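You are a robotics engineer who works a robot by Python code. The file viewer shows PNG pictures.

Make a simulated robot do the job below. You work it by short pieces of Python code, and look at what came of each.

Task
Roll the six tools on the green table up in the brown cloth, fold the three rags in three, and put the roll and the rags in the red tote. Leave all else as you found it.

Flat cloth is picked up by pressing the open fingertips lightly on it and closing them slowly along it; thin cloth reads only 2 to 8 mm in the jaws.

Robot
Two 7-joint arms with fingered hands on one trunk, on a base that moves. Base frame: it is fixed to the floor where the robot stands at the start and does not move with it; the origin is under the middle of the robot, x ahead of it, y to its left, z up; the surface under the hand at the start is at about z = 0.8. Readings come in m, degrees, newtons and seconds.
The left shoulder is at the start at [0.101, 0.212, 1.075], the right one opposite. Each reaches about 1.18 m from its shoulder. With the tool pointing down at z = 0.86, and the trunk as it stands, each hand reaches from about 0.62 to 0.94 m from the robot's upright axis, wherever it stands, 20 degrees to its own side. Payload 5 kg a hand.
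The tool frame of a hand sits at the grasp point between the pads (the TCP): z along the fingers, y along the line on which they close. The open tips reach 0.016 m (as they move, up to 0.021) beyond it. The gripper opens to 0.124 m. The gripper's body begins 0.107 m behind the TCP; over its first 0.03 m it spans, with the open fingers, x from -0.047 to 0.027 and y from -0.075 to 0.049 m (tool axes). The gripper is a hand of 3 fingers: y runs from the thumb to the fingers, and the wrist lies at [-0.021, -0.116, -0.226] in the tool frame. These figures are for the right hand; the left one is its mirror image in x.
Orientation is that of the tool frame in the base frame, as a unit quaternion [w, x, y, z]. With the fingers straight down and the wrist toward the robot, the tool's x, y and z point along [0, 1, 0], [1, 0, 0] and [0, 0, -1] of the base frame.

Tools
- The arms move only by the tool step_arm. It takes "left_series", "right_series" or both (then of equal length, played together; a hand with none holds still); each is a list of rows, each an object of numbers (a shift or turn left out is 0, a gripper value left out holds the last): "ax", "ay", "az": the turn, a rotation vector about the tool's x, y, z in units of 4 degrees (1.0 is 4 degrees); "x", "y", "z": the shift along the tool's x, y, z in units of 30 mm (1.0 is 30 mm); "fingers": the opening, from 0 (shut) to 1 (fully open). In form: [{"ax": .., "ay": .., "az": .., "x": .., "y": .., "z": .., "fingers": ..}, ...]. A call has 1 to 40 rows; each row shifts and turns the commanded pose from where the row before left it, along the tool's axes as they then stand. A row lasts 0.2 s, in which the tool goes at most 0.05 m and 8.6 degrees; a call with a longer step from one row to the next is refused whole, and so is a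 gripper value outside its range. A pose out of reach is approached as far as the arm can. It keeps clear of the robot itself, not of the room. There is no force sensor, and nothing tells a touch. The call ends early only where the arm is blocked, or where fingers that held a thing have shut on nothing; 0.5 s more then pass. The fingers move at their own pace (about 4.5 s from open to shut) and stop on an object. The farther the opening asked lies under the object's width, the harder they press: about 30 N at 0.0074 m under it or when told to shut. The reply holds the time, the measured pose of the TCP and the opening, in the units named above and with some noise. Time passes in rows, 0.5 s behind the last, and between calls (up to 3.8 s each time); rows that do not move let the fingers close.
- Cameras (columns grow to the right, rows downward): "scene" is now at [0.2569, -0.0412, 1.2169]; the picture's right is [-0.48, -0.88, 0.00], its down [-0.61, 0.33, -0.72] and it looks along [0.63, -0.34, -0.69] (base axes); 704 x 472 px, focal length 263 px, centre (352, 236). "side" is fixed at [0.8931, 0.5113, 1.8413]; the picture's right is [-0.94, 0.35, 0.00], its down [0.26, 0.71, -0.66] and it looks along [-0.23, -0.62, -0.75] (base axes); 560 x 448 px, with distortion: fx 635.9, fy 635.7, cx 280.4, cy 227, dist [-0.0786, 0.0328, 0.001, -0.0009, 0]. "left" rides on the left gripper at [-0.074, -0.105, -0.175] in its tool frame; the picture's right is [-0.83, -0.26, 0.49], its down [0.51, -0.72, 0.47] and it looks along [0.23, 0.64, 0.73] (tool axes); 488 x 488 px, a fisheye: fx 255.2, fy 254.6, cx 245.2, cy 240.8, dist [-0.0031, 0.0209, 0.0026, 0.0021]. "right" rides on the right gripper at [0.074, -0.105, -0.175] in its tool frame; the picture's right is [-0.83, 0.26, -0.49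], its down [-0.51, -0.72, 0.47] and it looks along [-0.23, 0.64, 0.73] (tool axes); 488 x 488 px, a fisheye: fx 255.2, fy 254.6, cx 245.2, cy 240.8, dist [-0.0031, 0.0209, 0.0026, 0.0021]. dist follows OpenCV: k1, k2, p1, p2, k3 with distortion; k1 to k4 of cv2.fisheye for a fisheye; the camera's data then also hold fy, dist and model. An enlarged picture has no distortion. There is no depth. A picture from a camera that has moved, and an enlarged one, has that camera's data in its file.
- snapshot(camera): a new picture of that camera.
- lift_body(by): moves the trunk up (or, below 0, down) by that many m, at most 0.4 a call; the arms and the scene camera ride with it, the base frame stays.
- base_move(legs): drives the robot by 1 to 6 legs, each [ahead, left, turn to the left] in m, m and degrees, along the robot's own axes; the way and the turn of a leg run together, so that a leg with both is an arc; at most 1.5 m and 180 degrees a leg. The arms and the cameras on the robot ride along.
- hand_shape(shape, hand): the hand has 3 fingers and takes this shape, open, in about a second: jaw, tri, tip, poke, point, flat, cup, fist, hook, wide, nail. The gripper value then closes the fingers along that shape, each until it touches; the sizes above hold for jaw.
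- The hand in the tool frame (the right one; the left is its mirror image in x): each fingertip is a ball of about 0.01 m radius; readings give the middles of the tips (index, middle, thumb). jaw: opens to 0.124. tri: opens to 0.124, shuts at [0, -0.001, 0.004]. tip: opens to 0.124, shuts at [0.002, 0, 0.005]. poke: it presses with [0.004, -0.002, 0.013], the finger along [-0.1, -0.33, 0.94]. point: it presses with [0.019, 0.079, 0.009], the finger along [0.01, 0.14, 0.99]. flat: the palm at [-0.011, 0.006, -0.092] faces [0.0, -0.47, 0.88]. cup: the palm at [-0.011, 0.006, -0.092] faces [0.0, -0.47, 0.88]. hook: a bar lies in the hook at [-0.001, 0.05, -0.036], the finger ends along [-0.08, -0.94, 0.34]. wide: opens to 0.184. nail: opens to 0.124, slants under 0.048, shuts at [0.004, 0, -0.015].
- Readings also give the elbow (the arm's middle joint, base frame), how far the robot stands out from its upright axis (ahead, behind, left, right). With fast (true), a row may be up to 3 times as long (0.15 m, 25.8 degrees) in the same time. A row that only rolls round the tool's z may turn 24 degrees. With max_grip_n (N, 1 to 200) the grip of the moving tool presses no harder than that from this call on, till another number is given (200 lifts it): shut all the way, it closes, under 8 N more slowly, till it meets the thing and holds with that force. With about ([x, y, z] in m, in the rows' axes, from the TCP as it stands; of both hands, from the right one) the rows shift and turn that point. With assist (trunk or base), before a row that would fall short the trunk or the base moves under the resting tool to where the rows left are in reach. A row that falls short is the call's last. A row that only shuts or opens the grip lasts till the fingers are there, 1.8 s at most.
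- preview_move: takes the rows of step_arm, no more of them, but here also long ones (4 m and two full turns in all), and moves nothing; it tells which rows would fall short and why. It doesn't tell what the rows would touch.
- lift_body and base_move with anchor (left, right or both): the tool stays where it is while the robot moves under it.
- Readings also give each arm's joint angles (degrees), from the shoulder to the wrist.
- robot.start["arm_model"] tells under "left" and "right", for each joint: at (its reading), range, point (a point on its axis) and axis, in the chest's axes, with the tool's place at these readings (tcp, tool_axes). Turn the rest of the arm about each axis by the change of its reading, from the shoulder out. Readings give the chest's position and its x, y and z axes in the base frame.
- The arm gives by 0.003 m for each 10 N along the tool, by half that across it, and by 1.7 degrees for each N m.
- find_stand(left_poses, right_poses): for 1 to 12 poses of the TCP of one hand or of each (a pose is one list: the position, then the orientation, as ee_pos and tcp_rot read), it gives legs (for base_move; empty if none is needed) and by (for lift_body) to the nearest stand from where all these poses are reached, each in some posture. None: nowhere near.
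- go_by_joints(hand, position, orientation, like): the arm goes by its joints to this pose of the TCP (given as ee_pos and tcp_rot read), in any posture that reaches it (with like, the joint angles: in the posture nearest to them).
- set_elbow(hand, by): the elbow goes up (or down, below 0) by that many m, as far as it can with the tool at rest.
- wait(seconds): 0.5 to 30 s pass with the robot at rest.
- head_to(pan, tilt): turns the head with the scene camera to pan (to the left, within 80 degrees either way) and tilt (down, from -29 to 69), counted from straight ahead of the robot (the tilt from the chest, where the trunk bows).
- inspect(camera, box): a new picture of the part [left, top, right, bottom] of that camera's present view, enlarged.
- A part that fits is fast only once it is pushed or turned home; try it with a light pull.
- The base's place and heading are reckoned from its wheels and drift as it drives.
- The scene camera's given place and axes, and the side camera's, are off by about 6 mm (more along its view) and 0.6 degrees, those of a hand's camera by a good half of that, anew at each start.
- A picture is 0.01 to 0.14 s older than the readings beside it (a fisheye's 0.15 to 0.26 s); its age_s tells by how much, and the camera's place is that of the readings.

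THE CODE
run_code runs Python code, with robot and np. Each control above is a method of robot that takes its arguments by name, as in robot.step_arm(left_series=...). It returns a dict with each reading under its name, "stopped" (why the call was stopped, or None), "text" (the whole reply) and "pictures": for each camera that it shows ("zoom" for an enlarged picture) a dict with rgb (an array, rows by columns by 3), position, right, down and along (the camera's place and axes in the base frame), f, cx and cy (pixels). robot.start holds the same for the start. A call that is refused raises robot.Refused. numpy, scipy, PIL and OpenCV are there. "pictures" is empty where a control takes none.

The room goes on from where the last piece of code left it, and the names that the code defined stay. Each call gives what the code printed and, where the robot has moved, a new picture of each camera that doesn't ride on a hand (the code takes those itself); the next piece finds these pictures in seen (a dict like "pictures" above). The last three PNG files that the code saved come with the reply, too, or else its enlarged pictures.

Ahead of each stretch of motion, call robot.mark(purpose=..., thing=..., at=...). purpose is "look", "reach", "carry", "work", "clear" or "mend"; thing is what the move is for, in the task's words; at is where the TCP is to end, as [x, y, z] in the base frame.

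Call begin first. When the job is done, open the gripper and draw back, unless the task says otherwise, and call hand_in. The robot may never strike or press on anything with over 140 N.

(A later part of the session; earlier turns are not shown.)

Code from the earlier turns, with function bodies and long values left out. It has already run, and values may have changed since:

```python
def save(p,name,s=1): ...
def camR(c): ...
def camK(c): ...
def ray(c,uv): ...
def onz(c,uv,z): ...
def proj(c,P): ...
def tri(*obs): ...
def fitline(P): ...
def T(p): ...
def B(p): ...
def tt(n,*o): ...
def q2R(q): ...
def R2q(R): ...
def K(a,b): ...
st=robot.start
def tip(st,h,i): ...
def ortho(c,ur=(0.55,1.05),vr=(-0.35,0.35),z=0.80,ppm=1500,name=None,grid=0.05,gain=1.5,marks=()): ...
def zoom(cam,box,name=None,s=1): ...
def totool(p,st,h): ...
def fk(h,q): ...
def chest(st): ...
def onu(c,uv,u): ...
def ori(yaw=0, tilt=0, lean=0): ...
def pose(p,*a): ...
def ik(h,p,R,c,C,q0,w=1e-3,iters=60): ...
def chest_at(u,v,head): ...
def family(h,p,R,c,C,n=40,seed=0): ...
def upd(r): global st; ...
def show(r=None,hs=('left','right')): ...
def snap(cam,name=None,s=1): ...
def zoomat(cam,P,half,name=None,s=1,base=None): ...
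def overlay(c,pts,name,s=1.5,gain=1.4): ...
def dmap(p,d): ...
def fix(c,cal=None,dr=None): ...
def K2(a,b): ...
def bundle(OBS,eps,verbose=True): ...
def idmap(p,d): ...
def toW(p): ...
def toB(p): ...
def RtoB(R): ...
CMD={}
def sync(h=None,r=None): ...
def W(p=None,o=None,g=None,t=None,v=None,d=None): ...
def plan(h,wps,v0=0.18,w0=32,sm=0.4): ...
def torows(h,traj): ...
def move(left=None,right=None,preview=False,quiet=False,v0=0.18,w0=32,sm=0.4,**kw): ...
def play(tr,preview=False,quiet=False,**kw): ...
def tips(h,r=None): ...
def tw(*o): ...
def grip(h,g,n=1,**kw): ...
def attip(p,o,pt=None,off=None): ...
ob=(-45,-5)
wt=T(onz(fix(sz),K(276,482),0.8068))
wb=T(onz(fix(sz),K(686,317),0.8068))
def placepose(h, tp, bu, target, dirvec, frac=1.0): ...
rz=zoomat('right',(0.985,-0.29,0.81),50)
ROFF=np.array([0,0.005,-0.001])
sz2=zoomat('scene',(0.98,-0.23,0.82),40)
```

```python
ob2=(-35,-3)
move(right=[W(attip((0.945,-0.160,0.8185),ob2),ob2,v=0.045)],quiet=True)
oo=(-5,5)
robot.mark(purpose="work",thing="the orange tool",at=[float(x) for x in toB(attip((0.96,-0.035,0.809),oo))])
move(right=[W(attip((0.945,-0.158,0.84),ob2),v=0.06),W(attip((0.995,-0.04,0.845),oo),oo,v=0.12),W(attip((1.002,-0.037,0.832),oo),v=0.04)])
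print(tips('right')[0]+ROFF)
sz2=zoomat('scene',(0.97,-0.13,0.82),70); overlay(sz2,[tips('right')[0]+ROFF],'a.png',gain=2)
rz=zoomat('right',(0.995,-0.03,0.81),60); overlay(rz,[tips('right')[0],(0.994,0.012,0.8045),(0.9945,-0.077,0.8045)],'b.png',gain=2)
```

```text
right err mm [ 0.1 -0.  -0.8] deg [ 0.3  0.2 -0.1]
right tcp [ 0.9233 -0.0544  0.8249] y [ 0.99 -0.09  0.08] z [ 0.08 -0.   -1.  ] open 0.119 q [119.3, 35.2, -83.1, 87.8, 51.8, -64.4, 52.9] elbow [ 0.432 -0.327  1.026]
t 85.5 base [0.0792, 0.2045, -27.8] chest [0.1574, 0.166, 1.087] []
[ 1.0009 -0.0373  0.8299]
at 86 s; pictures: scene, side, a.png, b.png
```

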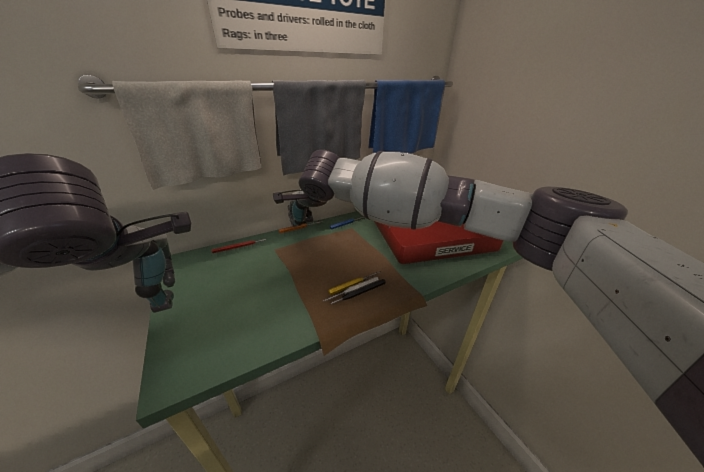

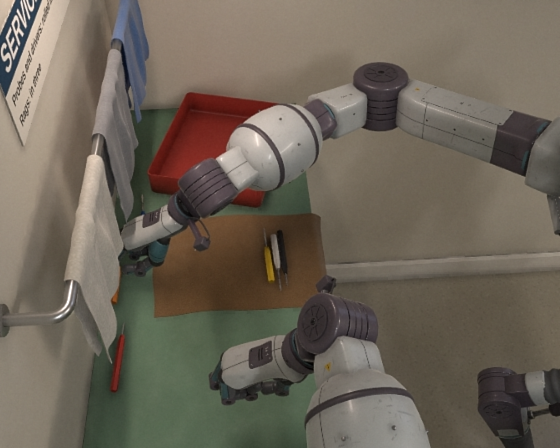

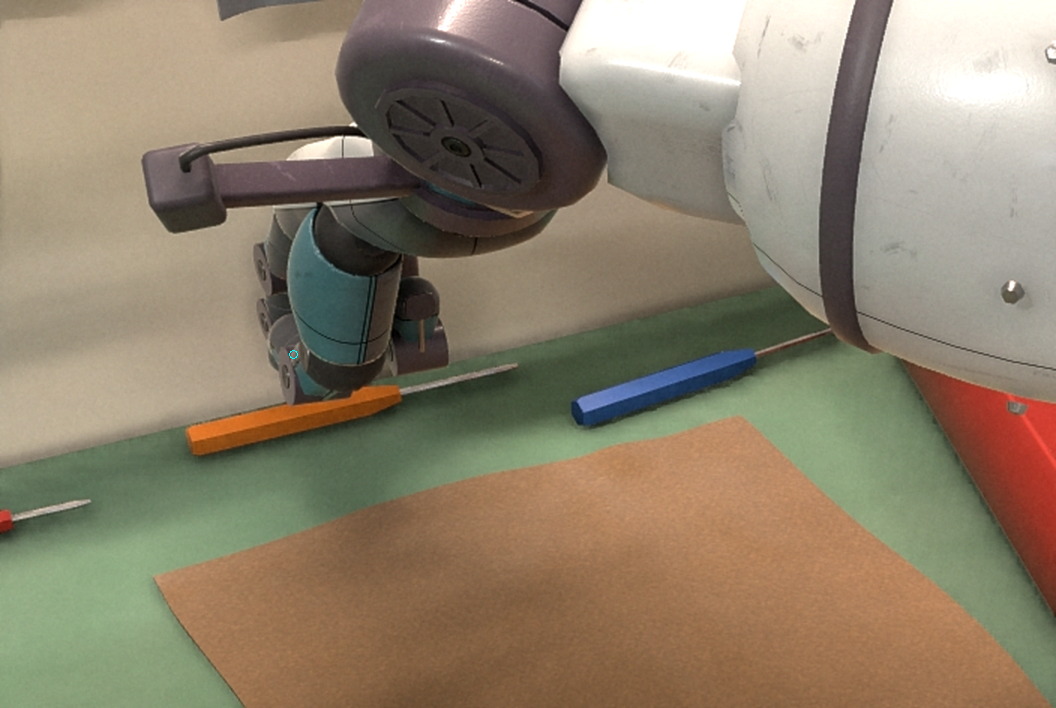

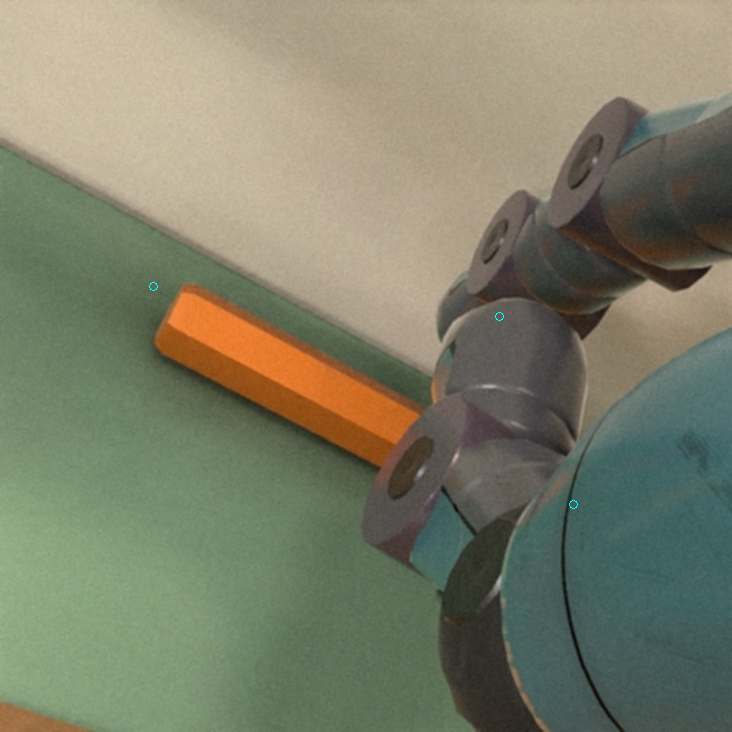

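```python
print('wall by hand cam',T(onz(fix(rz),K(0,146),0.7975)),T(onz(fix(rz),K(430,374),0.7975)),'orange',T(onz(fix(rz),K(175,315),0.8045)))
print('blue',T(onz(fix(sz2),K(578,412),0.8045)),T(onz(fix(sz2),K(755,358),0.8045)))
move(right=[W(attip((1.0062,-0.04,0.824),oo),v=0.025),W(attip((1.0058,-0.04,0.815),oo),v=0.02),W(attip((0.999,-0.04,0.8105),oo),v=0.02),W(attip((0.961,-0.038,0.8105),oo),v=0.035)])
print(tips('right')[0]+ROFF)
sz2=zoomat('scene',(0.97,-0.05,0.82),60); overlay(sz2,[tips('right')[0]+ROFF],'a.png',gain=2)
rz=zoomat('right',(0.95,-0.0,0.81),90); overlay(rz,[tips('right')[0]],'b.png',gain=2)
```

```text
wall by hand cam [1.0146 0.0461 0.7975] [ 1.0152 -0.0449  0.7975] orange [0.9902 0.0066 0.8045]
blue [ 0.9442 -0.141   0.8045] [ 0.952  -0.2307  0.8045]
right err mm [ 0.1 -0.8 -0.7] deg [0.2 0.1 0. ]
right tcp [ 0.8823 -0.0562  0.8035] y [ 0.99 -0.09  0.08] z [ 0.08 -0.01 -1.  ] open 0.119 q [117.2, 39.1, -83.5, 95.3, 48.7, -65.3, 57.0] elbow [ 0.407 -0.35   1.014]
t 88.6 base [0.0792, 0.2045, -27.8] chest [0.1573, 0.1662, 1.0874] []
[ 0.96   -0.0394  0.8086]
at 89 s; pictures: scene, side, a.png, b.png
```

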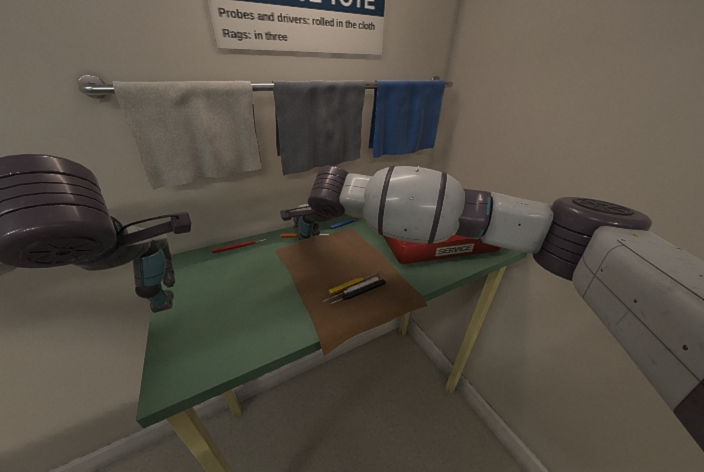

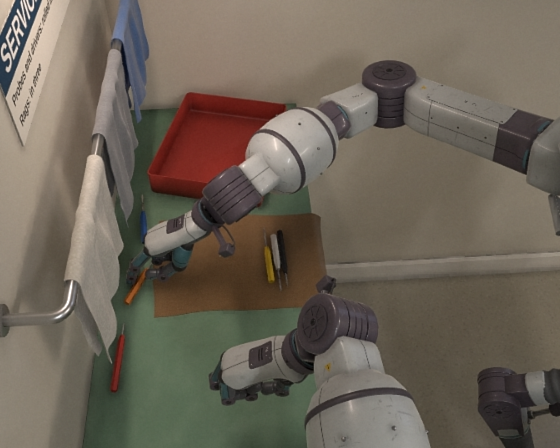

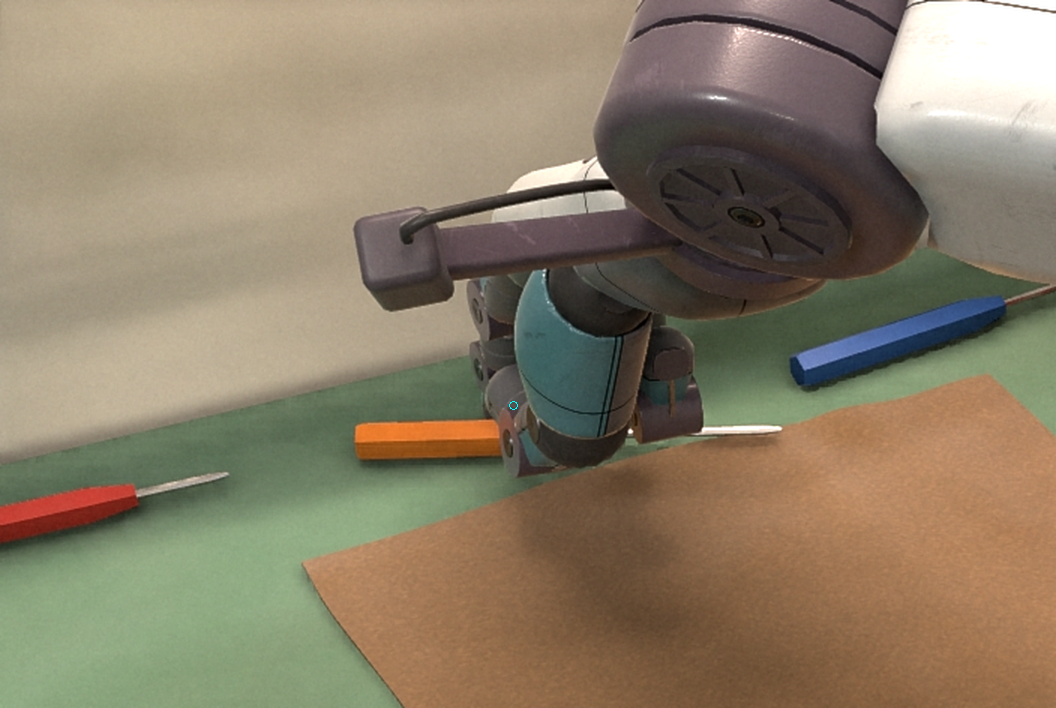

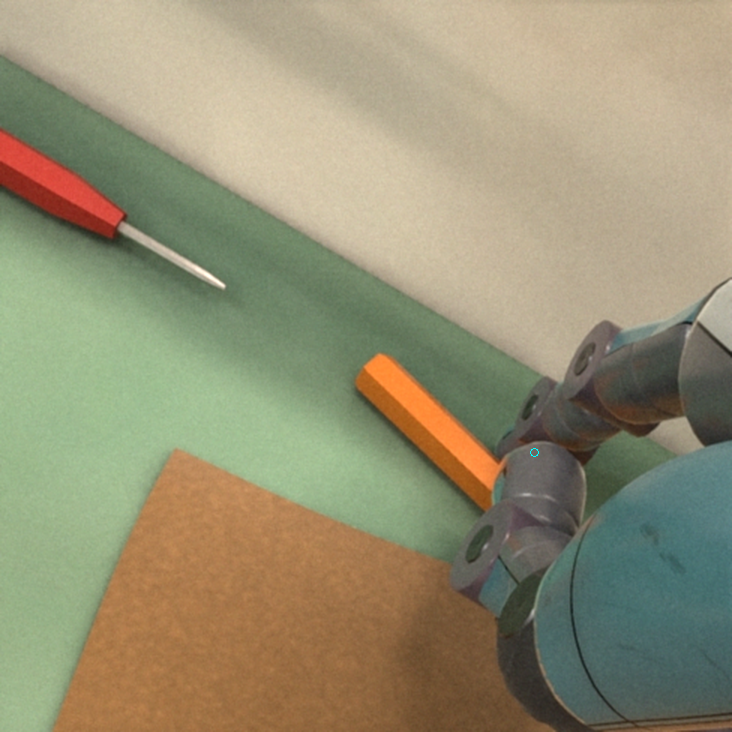

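```python
orr=(15,5)
robot.mark(purpose="work",thing="the red tool",at=[float(x) for x in toB(attip((0.953,0.148,0.81),orr))])
wr=[W(attip((0.967,-0.036,0.835),oo),v=0.06),W(attip((0.988,0.13,0.845),orr),orr,v=0.15),W(attip((0.992,0.148,0.83),orr),v=0.06),W(attip((0.991,0.148,0.811),orr),v=0.04),W(attip((0.954,0.148,0.811),orr),v=0.035)]
move(right=wr,preview=True)
move(right=wr)
sz2=zoomat('side',(0.95,0.08,0.82),70); overlay(sz2,[tips('right')[0]+ROFF],'a.png',gain=1.3)
```

```text
19 rows; every row is in reach
right fingertips at the last pose, as now bent (base frame): [[0.954, -0.136, 0.81], [0.863, -0.166, 0.873], [0.912, -0.131, 0.839]]
right err mm [-0.1 -0.4 -1. ] deg [ 0.1 -0.1 -0.1]
right tcp [0.884  0.104  0.8037] y [0.96 0.26 0.08] z [ 0.08  0.02 -1.  ] open 0.119 q [117.9, 28.4, -84.5, 93.0, 54.0, -59.9, 45.3] elbow [ 0.466 -0.283  1.011]
t 92.7 base [0.0792, 0.2045, -27.8] chest [0.1575, 0.1664, 1.0863] []
at 93 s; pictures: scene, side, a.png
```

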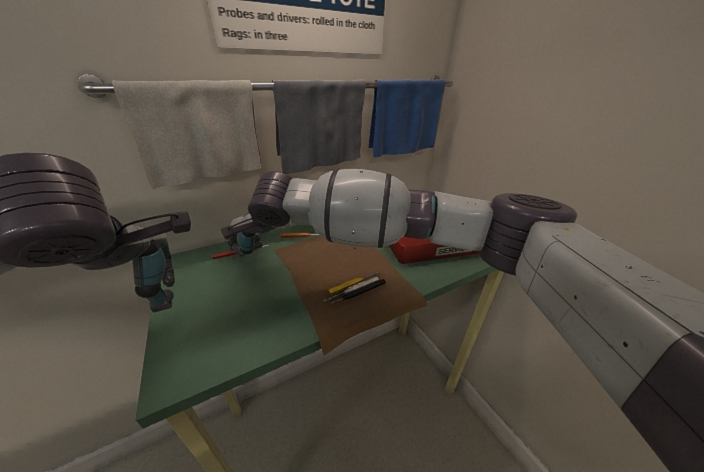

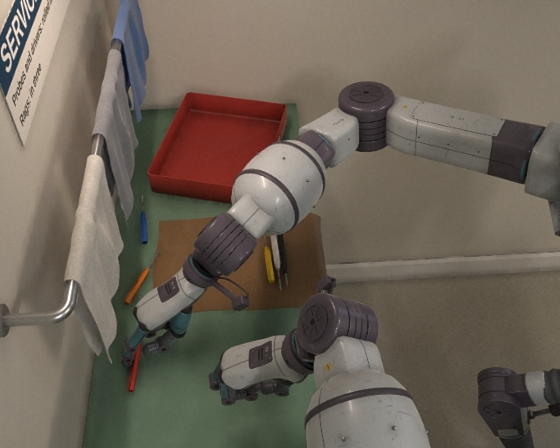

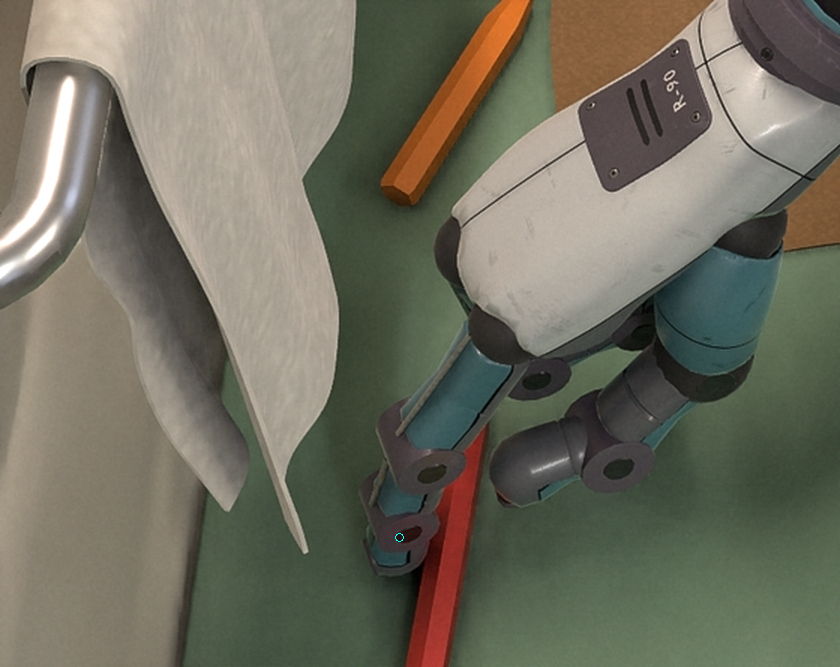

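```python
sdz=zoomat('side',(0.95,-0.10,0.81),90); ortho(sdz,(0.88,1.03),(-0.31,0.05),z=0.8045,ppm=2800,name='a.png',grid=0.02,gain=1.4)
robot.mark(purpose="reach",thing="the blue tool and the red tool",at=[float(x) for x in toB((0.947,-0.197,0.80))])
move(right=[W(attip((0.96,0.148,0.84),orr),v=0.08),W((0.925,-0.195,0.86),(5,6),v=0.22)],quiet=True)
r=upd(robot.hand_shape(shape='nail',hand='right'))
sz=zoomat('scene',(0.94,0.14,0.81),45); ortho(sz,(0.88,1.03),(0.02,0.24),z=0.8045,ppm=4000,name='b.png',grid=0.02,gain=1.8)
sz2=zoomat('side',(0.94,0.14,0.81),55); ortho(sz2,(0.88,1.03),(0.02,0.24),z=0.8045,ppm=4000,name='c.png',grid=0.02,gain=1.3)
```

```text
at 98 s; pictures: scene, side, a.png, b.png, c.png
```

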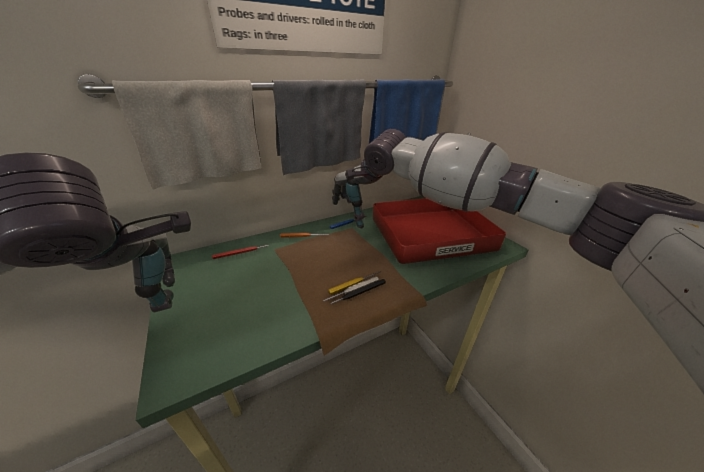

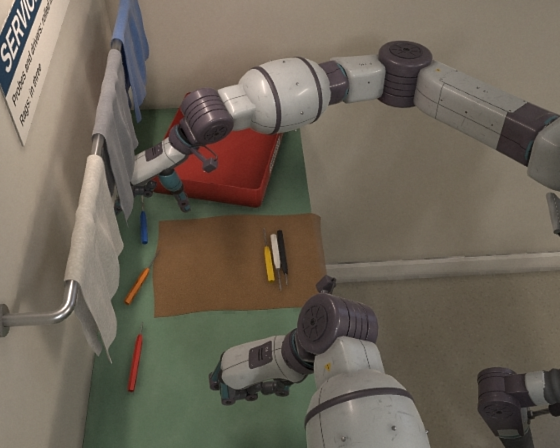

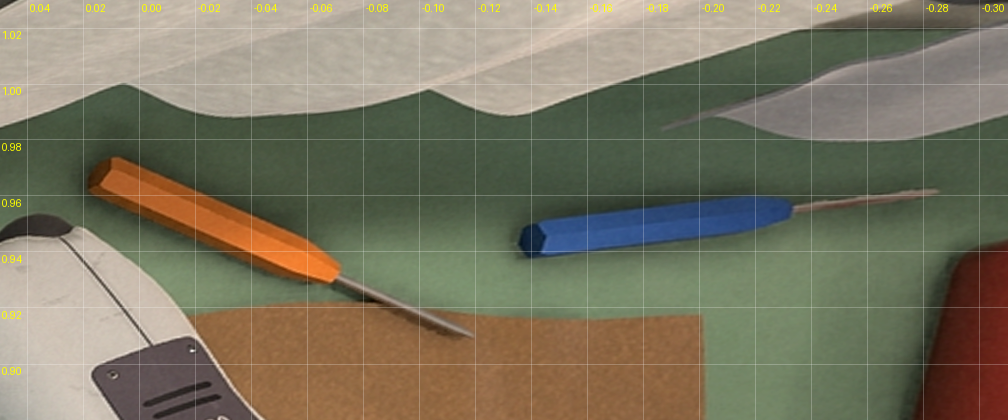

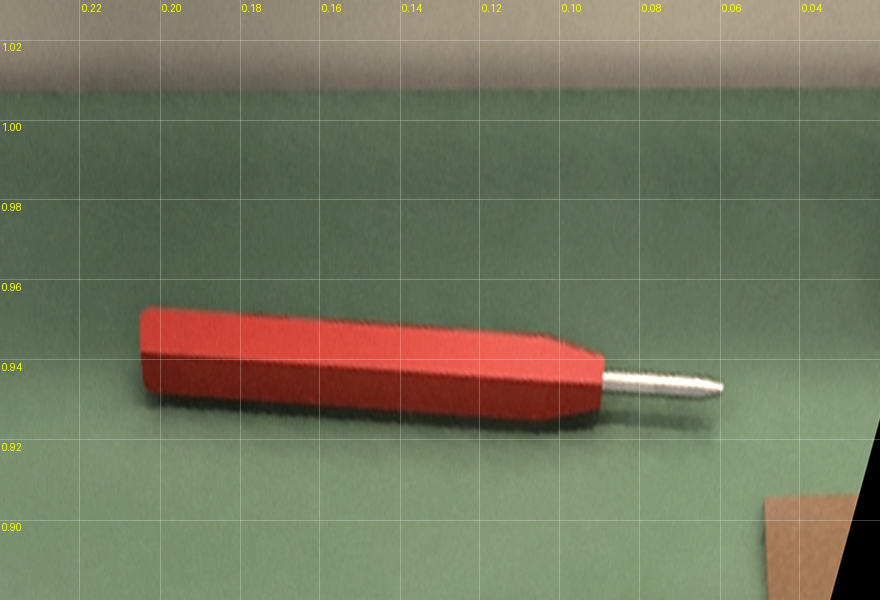

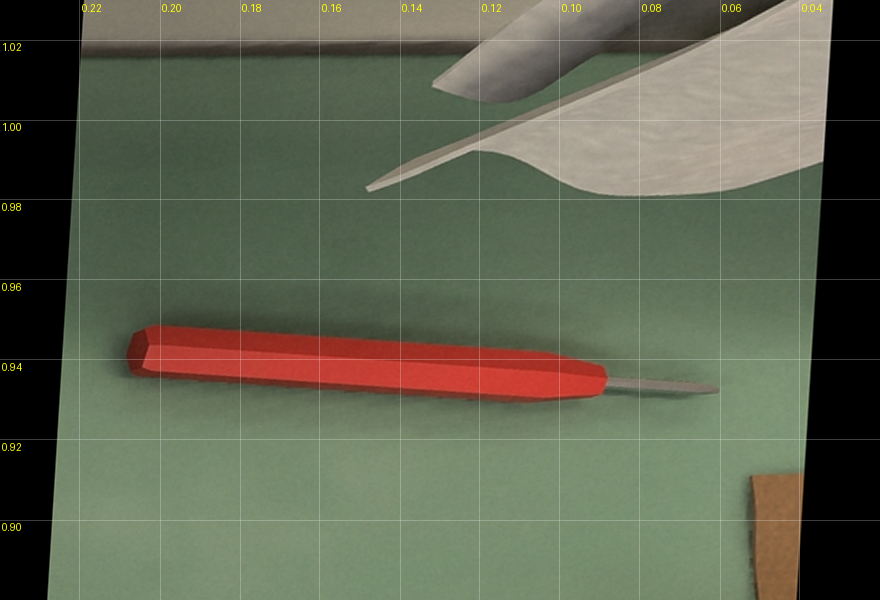

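```python
move(left=[W((0.90,0.17,0.865),(-3.7,4),v=0.14),W((0.9345,0.151,0.84),v=0.07),W((0.9345,0.151,0.82),v=0.04)],right=[W((0.940,-0.196,0.85),(7,6),g=0.023,t=2.4),W((0.9495,-0.197,0.821),t=1.0)])
sz=zoomat('side',(0.94,0.15,0.83),40); overlay(sz,list(tips('left')),'a.png',gain=1.3)
sz2=zoomat('side',(0.95,-0.19,0.83),35); overlay(sz2,list(tips('right')),'b.png',gain=1.5)
rz=zoomat('right',(0.95,-0.17,0.81),60); overlay(rz,list(tips('right'))+[(0.9443,-0.14,0.8045),(0.95,-0.188,0.8045)],'c.png',gain=1.8)
```

```text
left err mm [-0.3 -0.   0.4] deg [ 0.1 -0.  -0.2]
right err mm [-1.6 -0.3 -1.3] deg [ 0.1  0.  -0.1]
left tcp [0.9346 0.1504 0.8204] y [ 1.   -0.06  0.07] z [ 0.07 -0.01 -1.  ] open 0.0227 q [120.9, 35.8, -86.3, 93.0, 47.4, -73.9, 69.9] elbow [0.608 0.577 1.036]
right tcp [ 0.948  -0.1979  0.8197] y [0.99 0.12 0.1 ] z [ 0.1   0.01 -0.99] open 0.0234 q [117.8, 42.0, -80.3, 75.6, 69.7, -50.7, 19.2] elbow [ 0.39  -0.367  1.023]
t 103.6 base [0.0792, 0.2045, -27.8] chest [0.1572, 0.1663, 1.0876] []
at 104 s; pictures: scene, side, a.png, b.png, c.png
```

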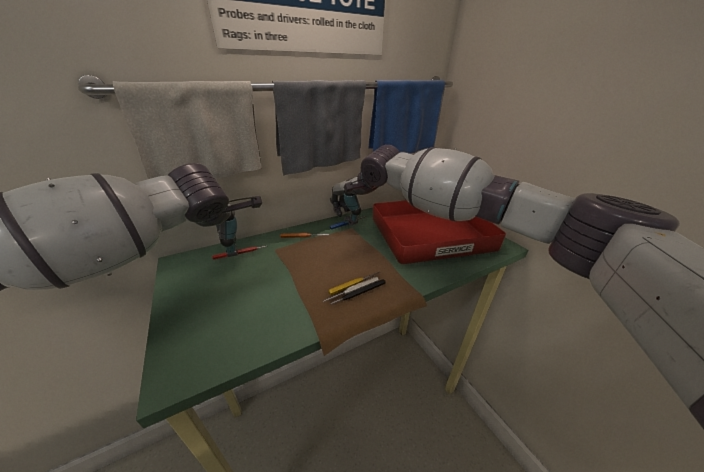

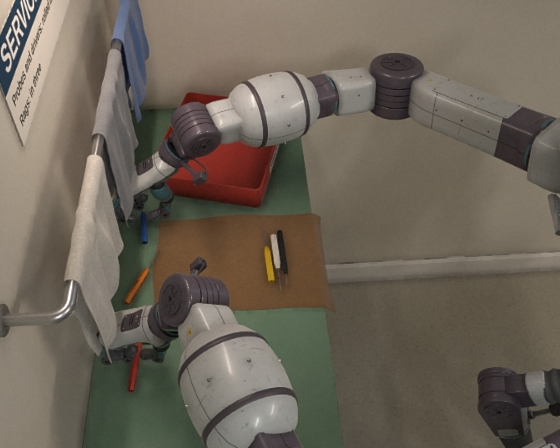

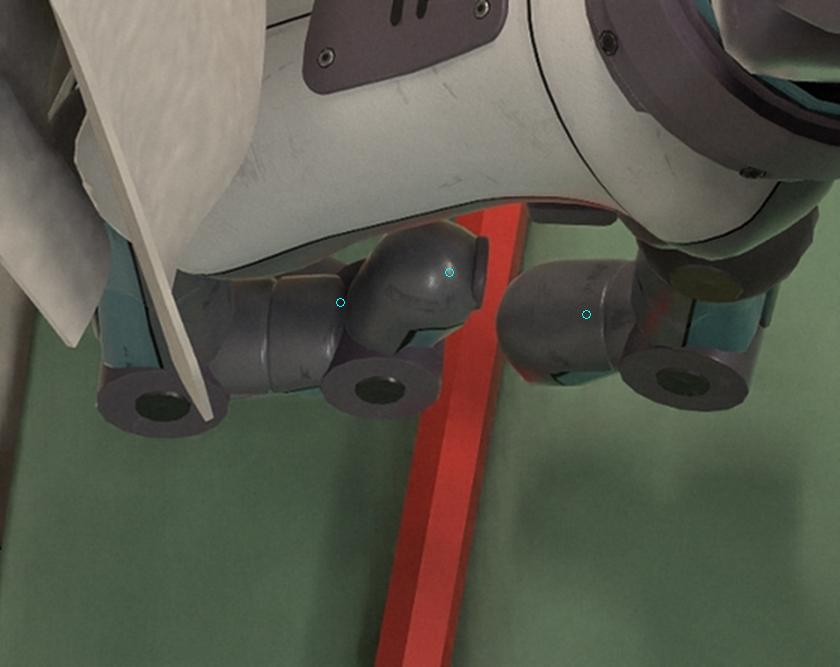

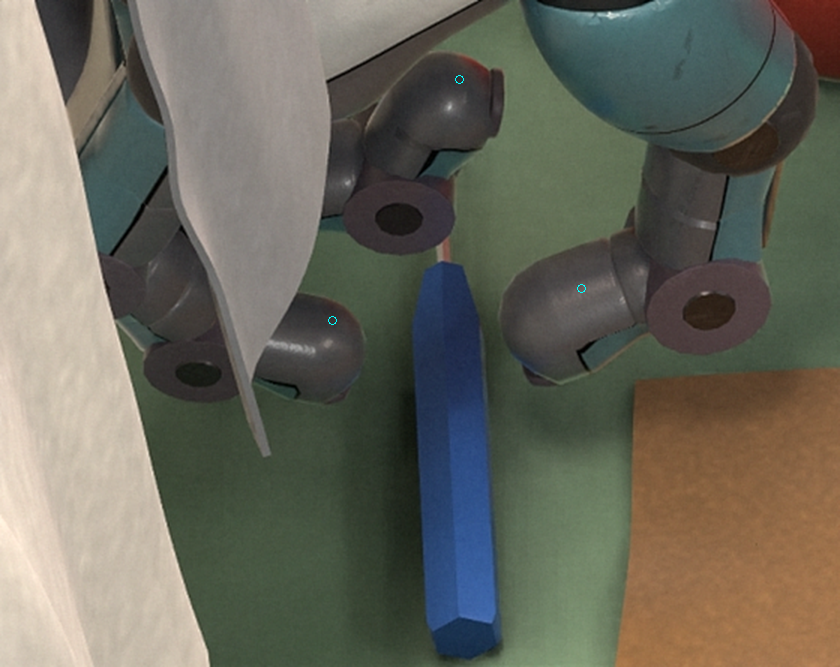

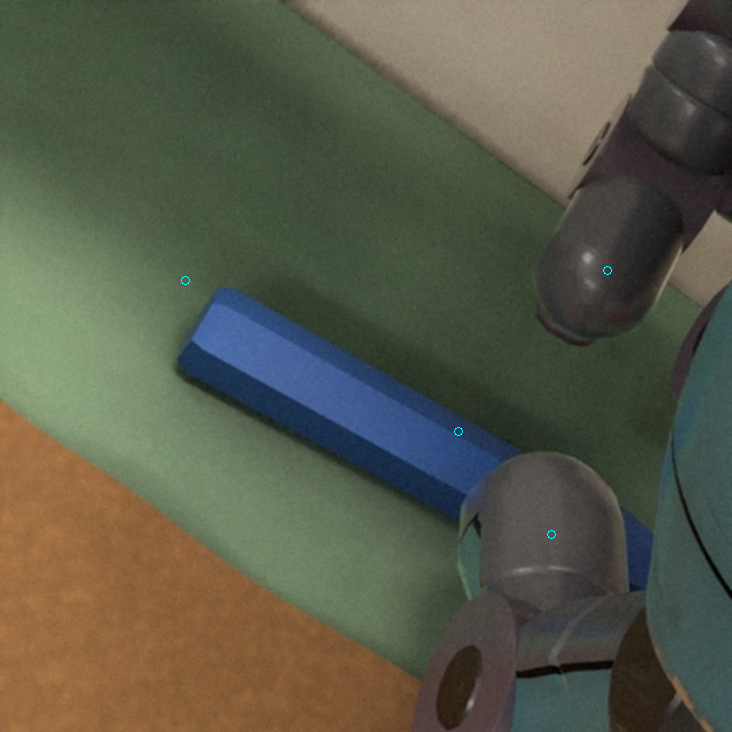

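```python
move(left=[W((0.9345,0.151,0.7985),v=0.03)],right=[W((0.9485,-0.197,0.7995),v=0.03)],max_grip_n=5)
grip(['left','right'],0.0)
robot.mark(purpose="carry",thing="the red tool and the blue tool",at=[float(x) for x in toB((0.657,-0.08,0.814))])
move(left=[W(d=(0,0,0.015),v=0.03),W(d=(-0.015,-0.005,0.03),v=0.08)],right=[W(d=(0,0,0.015),v=0.03),W(d=(-0.012,0.0,0.03),v=0.08)],quiet=True); print(st['left_opening'],st['right_opening'])
if st['left_opening']>0.0015:
    move(left=[W((0.68,-0.055,0.855),(2,0,-5),v=0.16),W((0.659,-0.076,0.84),v=0.08)])
sz=zoomat('scene',(0.66,-0.08,0.82),70); overlay(sz,[],'a.png',gain=1.8)
lz=zoomat('left',(0.66,-0.12,0.82),100); overlay(lz,[],'b.png',gain=1.6)
sz2=zoomat('side',(0.93,-0.2,0.85),50); overlay(sz2,[],'c.png',gain=1.5)
```

```text
left err mm [-0.3 -0.2  0.9] deg [ 0.1 -0.  -0.2]
right err mm [-1.1  0.2 -1.1] deg [ 0.1  0.  -0.1]
left tcp [0.9346 0.1502 0.7994] y [ 1.   -0.06  0.07] z [ 0.07 -0.01 -1.  ] open 0.0227 q [119.8, 35.7, -87.3, 92.7, 46.1, -72.6, 70.8] elbow [0.607 0.576 1.028]
right tcp [ 0.9474 -0.1975  0.7984] y [0.99 0.12 0.1 ] z [ 0.1   0.01 -0.99] open 0.0234 q [116.1, 41.8, -80.4, 75.3, 68.6, -49.3, 19.5] elbow [ 0.39  -0.366  1.012]
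t 105.0 base [0.0792, 0.2045, -27.8] chest [0.1572, 0.1663, 1.0879] []
left open 0.0042 [[-0.0064, 0.0097, -0.0139], [0.0119, -0.0052, -0.0632], [-0.0023, -0.0163, -0.0163]] err [-0.5 -0.1  1. ]
right open 0.0056 [[0.0054, 0.0112, -0.0149], [-0.013, -0.0055, -0.0619], [0.0028, -0.0158, -0.0164]] err [-1.4  0.2 -1.2]
0.0038 0.0053
left err mm [ 1.2 -0.3  0.6] deg [-0.3  0.1  0.2]
left tcp [ 0.6604 -0.0766  0.8406] y [1.   0.03 0.01] z [ 0.01 -0.08 -1.  ] open 0.0035 q [121.3, 13.3, -86.0, 109.6, 48.6, -101.0, 105.4] elbow [0.638 0.392 1.032]
t 111.5 base [0.0792, 0.2045, -27.8] chest [0.1578, 0.166, 1.0863] []
at 111 s; pictures: scene, side, a.png, b.png, c.png
```

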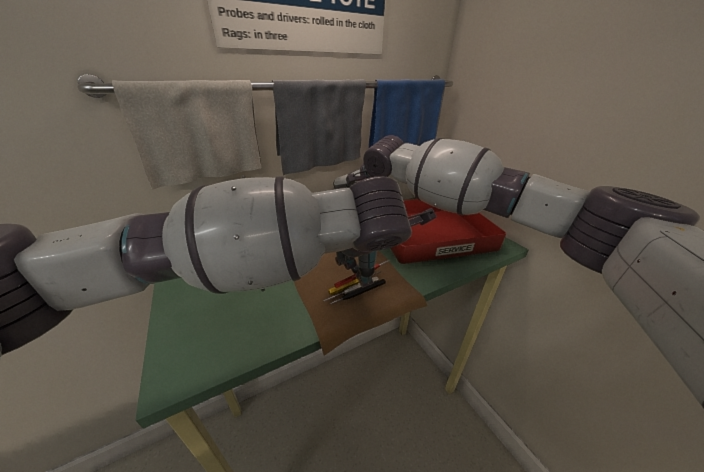

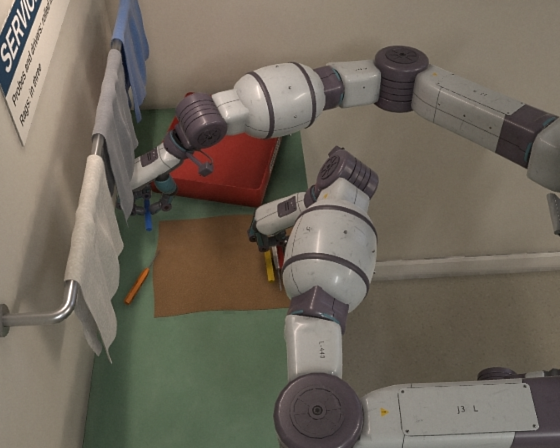

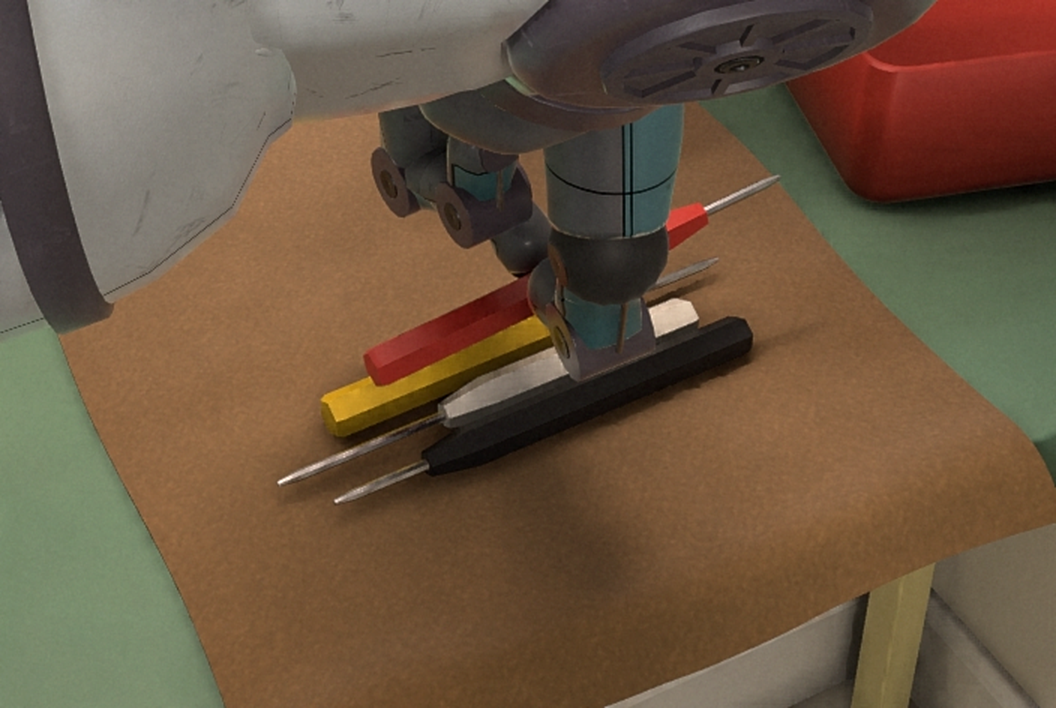

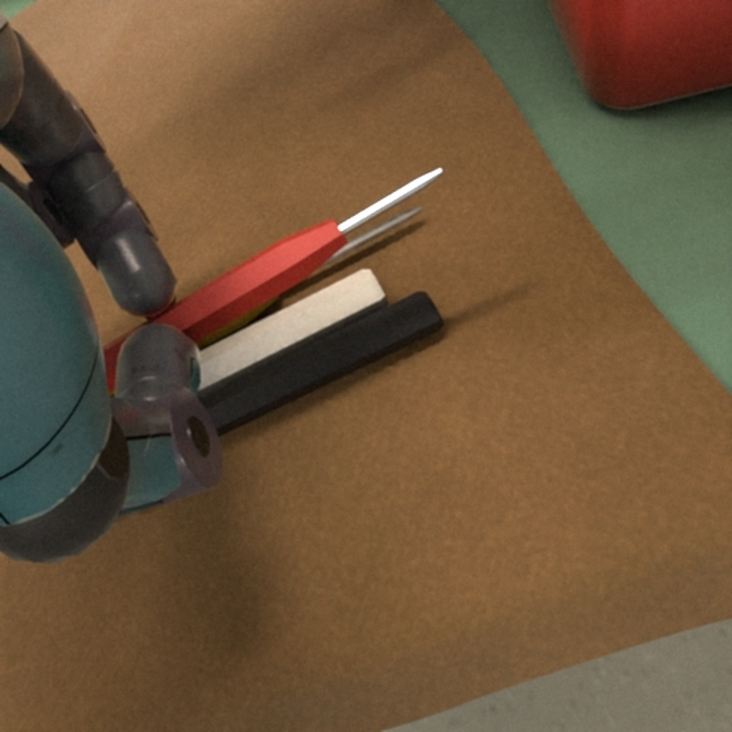

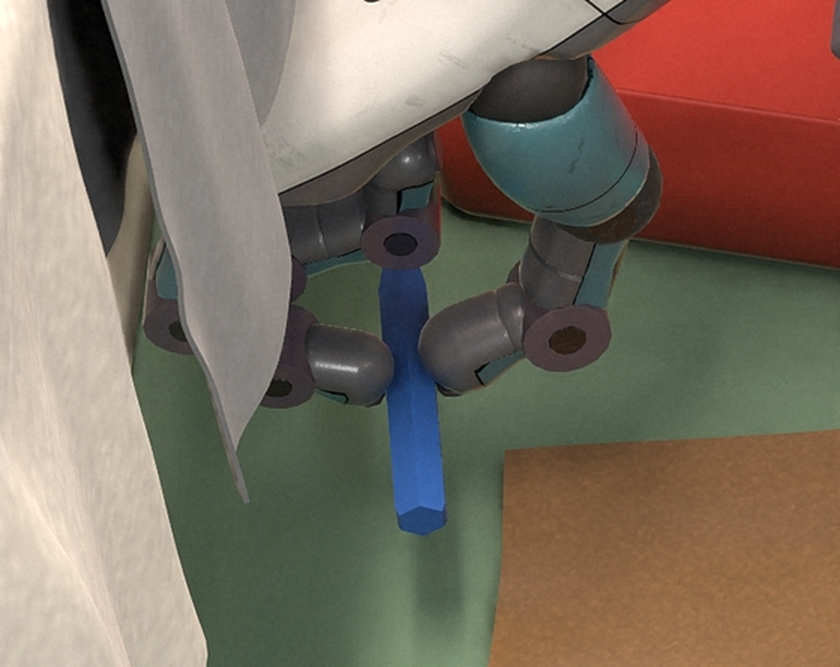

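```python
tp,e=tw((sz,K(780,177)),(lz,K(443,171))); print(tp,e)
def buttfrom(c,uv,tp,L=0.1445,near=None):
    c=fix(c); d=T(ray(c,uv)); o=T(c['position']); b=d@(o-tp); disc=b*b-((o-tp)@(o-tp)-L*L)
    cands=[o+d*(-b+s*np.sqrt(max(disc,0))) for s in(1,-1)]
    return min(cands,key=lambda p:abs(p[2]-tp[2]))
bu=buttfrom(sz,K(372,368),tp); print(bu, 'line at pinch',tp+(bu-tp)*(toW(CMD['left'][0])[1]-0.004-tp[1])/(bu[1]-tp[1]),toW(st['left_ee_pos']))
sz3=zoomat('side',(0.66,-0.06,0.83),45); overlay(sz3,[bu,tp],'a.png',gain=1.5)
```

```text
[ 0.6649 -0.1684  0.8561] [0.0009 0.0009]
[ 0.6553 -0.0247  0.8447] line at pinch [ 0.659  -0.08    0.8491] [ 0.6602 -0.0763  0.8406]
at 111 s; pictures: a.png
```

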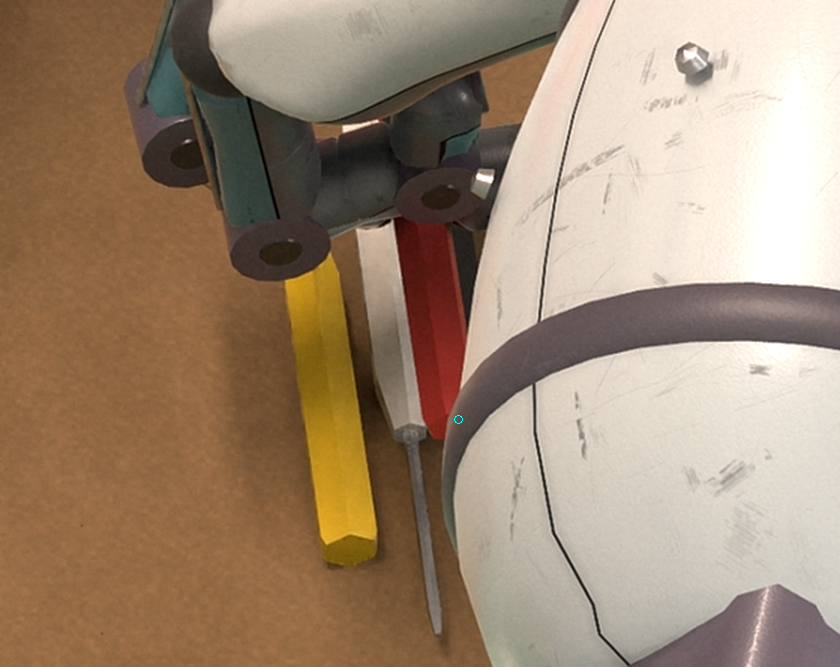

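```python
dirv=wb-wt
pp,RR=placepose('left',tp,bu,(0.658,-0.094,0.8205),dirv,1.0); print(pp)
pp[2]=max(pp[2],0.8135)
move(left=[W(pp,RR,v=0.035)],quiet=True)
grip('left',0.022)
robot.mark(purpose="clear",thing="the red tool",at=[float(x) for x in toB((0.64,0.20,0.88))])
move(left=[W(d=(0,0,0.03),v=0.08),W((0.64,0.20,0.88),(-10,0),v=0.22)],quiet=True)
robot.mark(purpose="carry",thing="the blue tool",at=[float(x) for x in toB((0.674,-0.08,0.814))])
move(right=[W((0.70,-0.095,0.86),(2,0),v=0.16),W((0.675,-0.082,0.842),v=0.08)])
sz=zoomat('scene',(0.66,-0.08,0.82),70); overlay(sz,[],'a.png',gain=1.8)
sz2=zoomat('side',(0.67,-0.07,0.83),50); overlay(sz2,[],'b.png',gain=1.4)
```

```text
turn [ 4.5  0.2 -1.5] mid-tcp [ 0.0011 -0.0205  0.0104]
[ 0.6574 -0.0727  0.8118]
left open 0.0213 [[-0.0046, 0.0206, -0.0137], [0.0119, -0.0038, -0.0567], [-0.0027, -0.0222, -0.0157]] err [ 0.7 -0.5  0.9]
right err mm [-1.3  0.3 -0.5] deg [ 0.2  0.1 -0.1]
right tcp [ 0.6738 -0.082   0.8415] y [ 1.    0.04 -0.  ] z [-0.  0. -1.] open 0.0046 q [119.4, 59.1, -82.3, 124.7, 57.8, -71.2, 56.3] elbow [ 0.272 -0.445  1.044]
t 120.1 base [0.0792, 0.2045, -27.8] chest [0.1575, 0.1663, 1.0861] []
at 120 s; pictures: scene, side, a.png, b.png
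```

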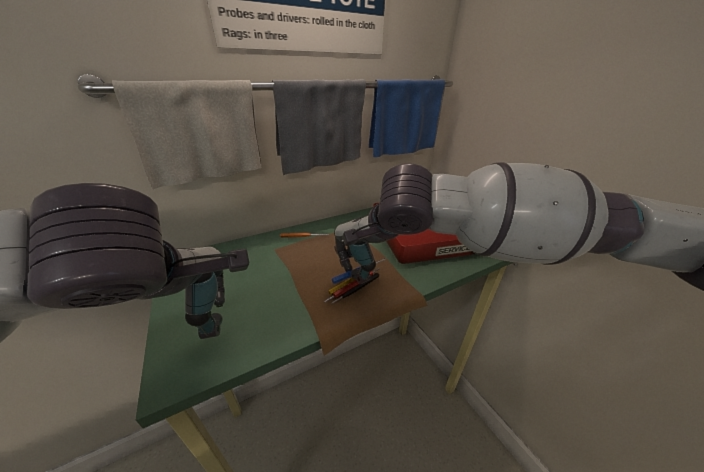

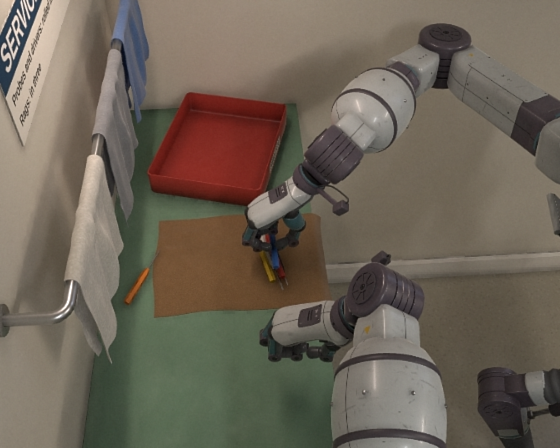

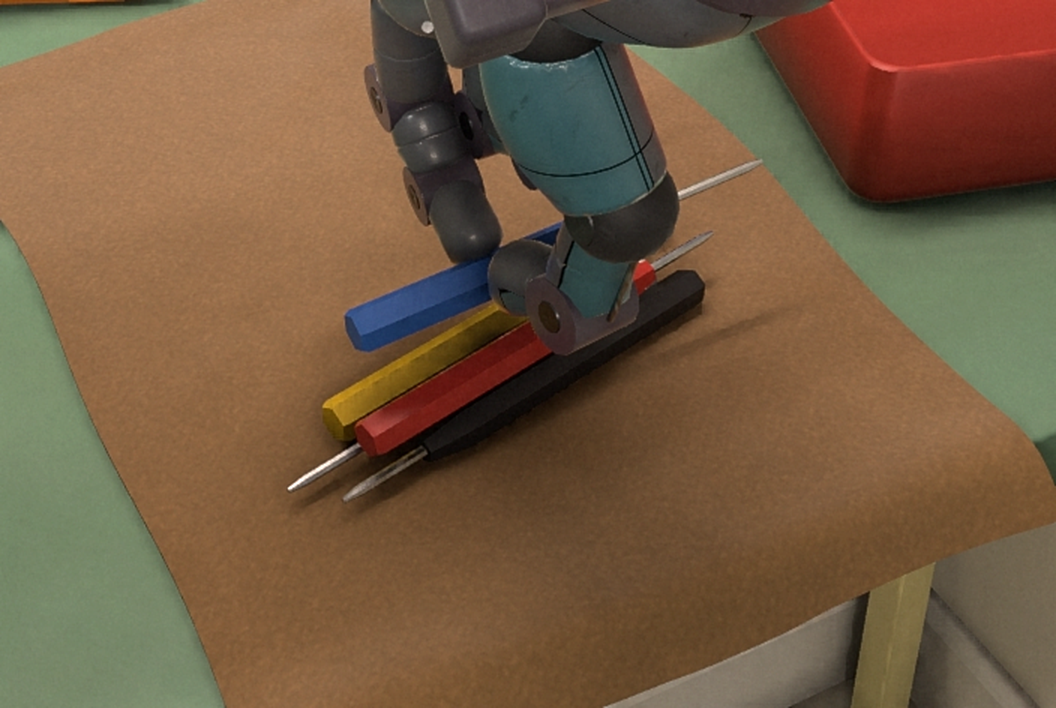

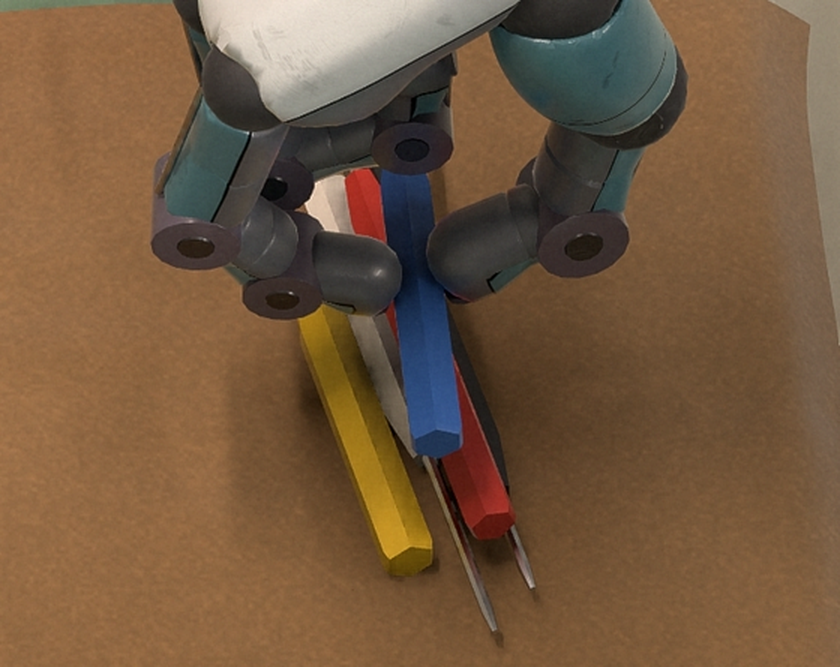

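```python
print('black tip',tw((sz,K(343,501)),(sz2,K(534,592))),'butt',T(onz(fix(sz),K(692,288),0.8068)))
print('white tip',tw((sz,K(288,490)),(sz2,K(496,634))))
print('yel butt',tw((sz,K(333,421)),(sz2,K(410,560))))
print('red butt',tw((sz,K(367,438)),(sz2,K(491,525))))
print('blue butt',tw((sz,K(355,331)),(sz2,K(437,444))))
rz=zoomat('right',(0.665,-0.05,0.81),100); overlay(rz,[],'a.png',gain=1.6)
lz=snap('left'); lz=zoomat('left',(0.665,-0.08,0.81),70); overlay(lz,[],'b.png',gain=1.6)
```

```text
black tip (array([ 0.6472, -0.0104,  0.8052]), array([0.0007, 0.0007])) butt [ 0.6786 -0.1493  0.8068]
white tip (array([0.6572, 0.0024, 0.8064]), array([0.0006, 0.0006]))
yel butt (array([ 0.6765, -0.0204,  0.8067]), array([0.0005, 0.0005]))
red butt (array([ 0.6568, -0.0227,  0.8162]), array([0.0005, 0.0005]))
blue butt (array([ 0.6695, -0.0254,  0.8458]), array([0.0007, 0.0007]))
at 120 s; pictures: a.png, b.png
```

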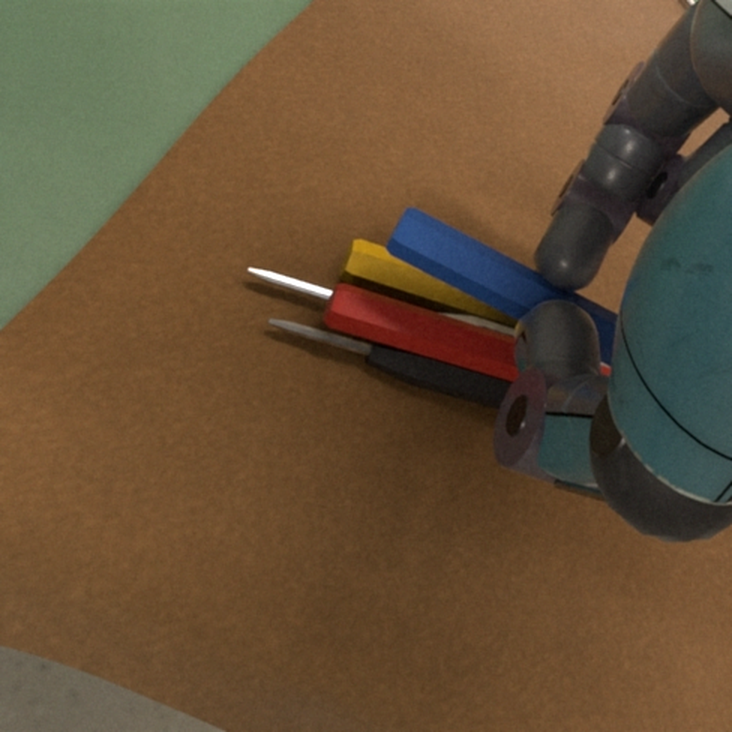

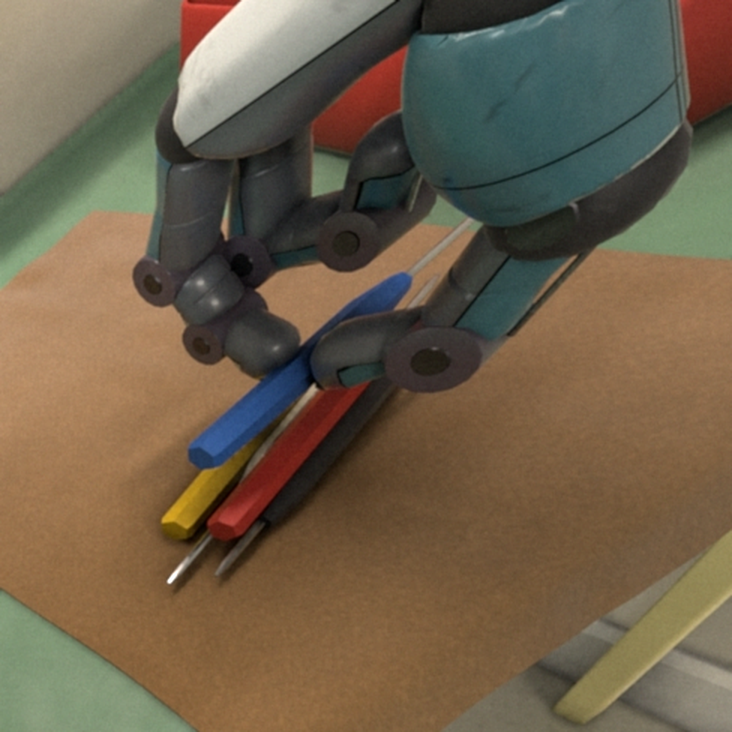

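```python
upd(robot.wait(seconds=2))
szb=zoomat('scene',(0.66,-0.08,0.82),70); overlay(szb,[],'a.png',gain=1.8)
```

```text
at 122 s; pictures: scene, side, a.png
```

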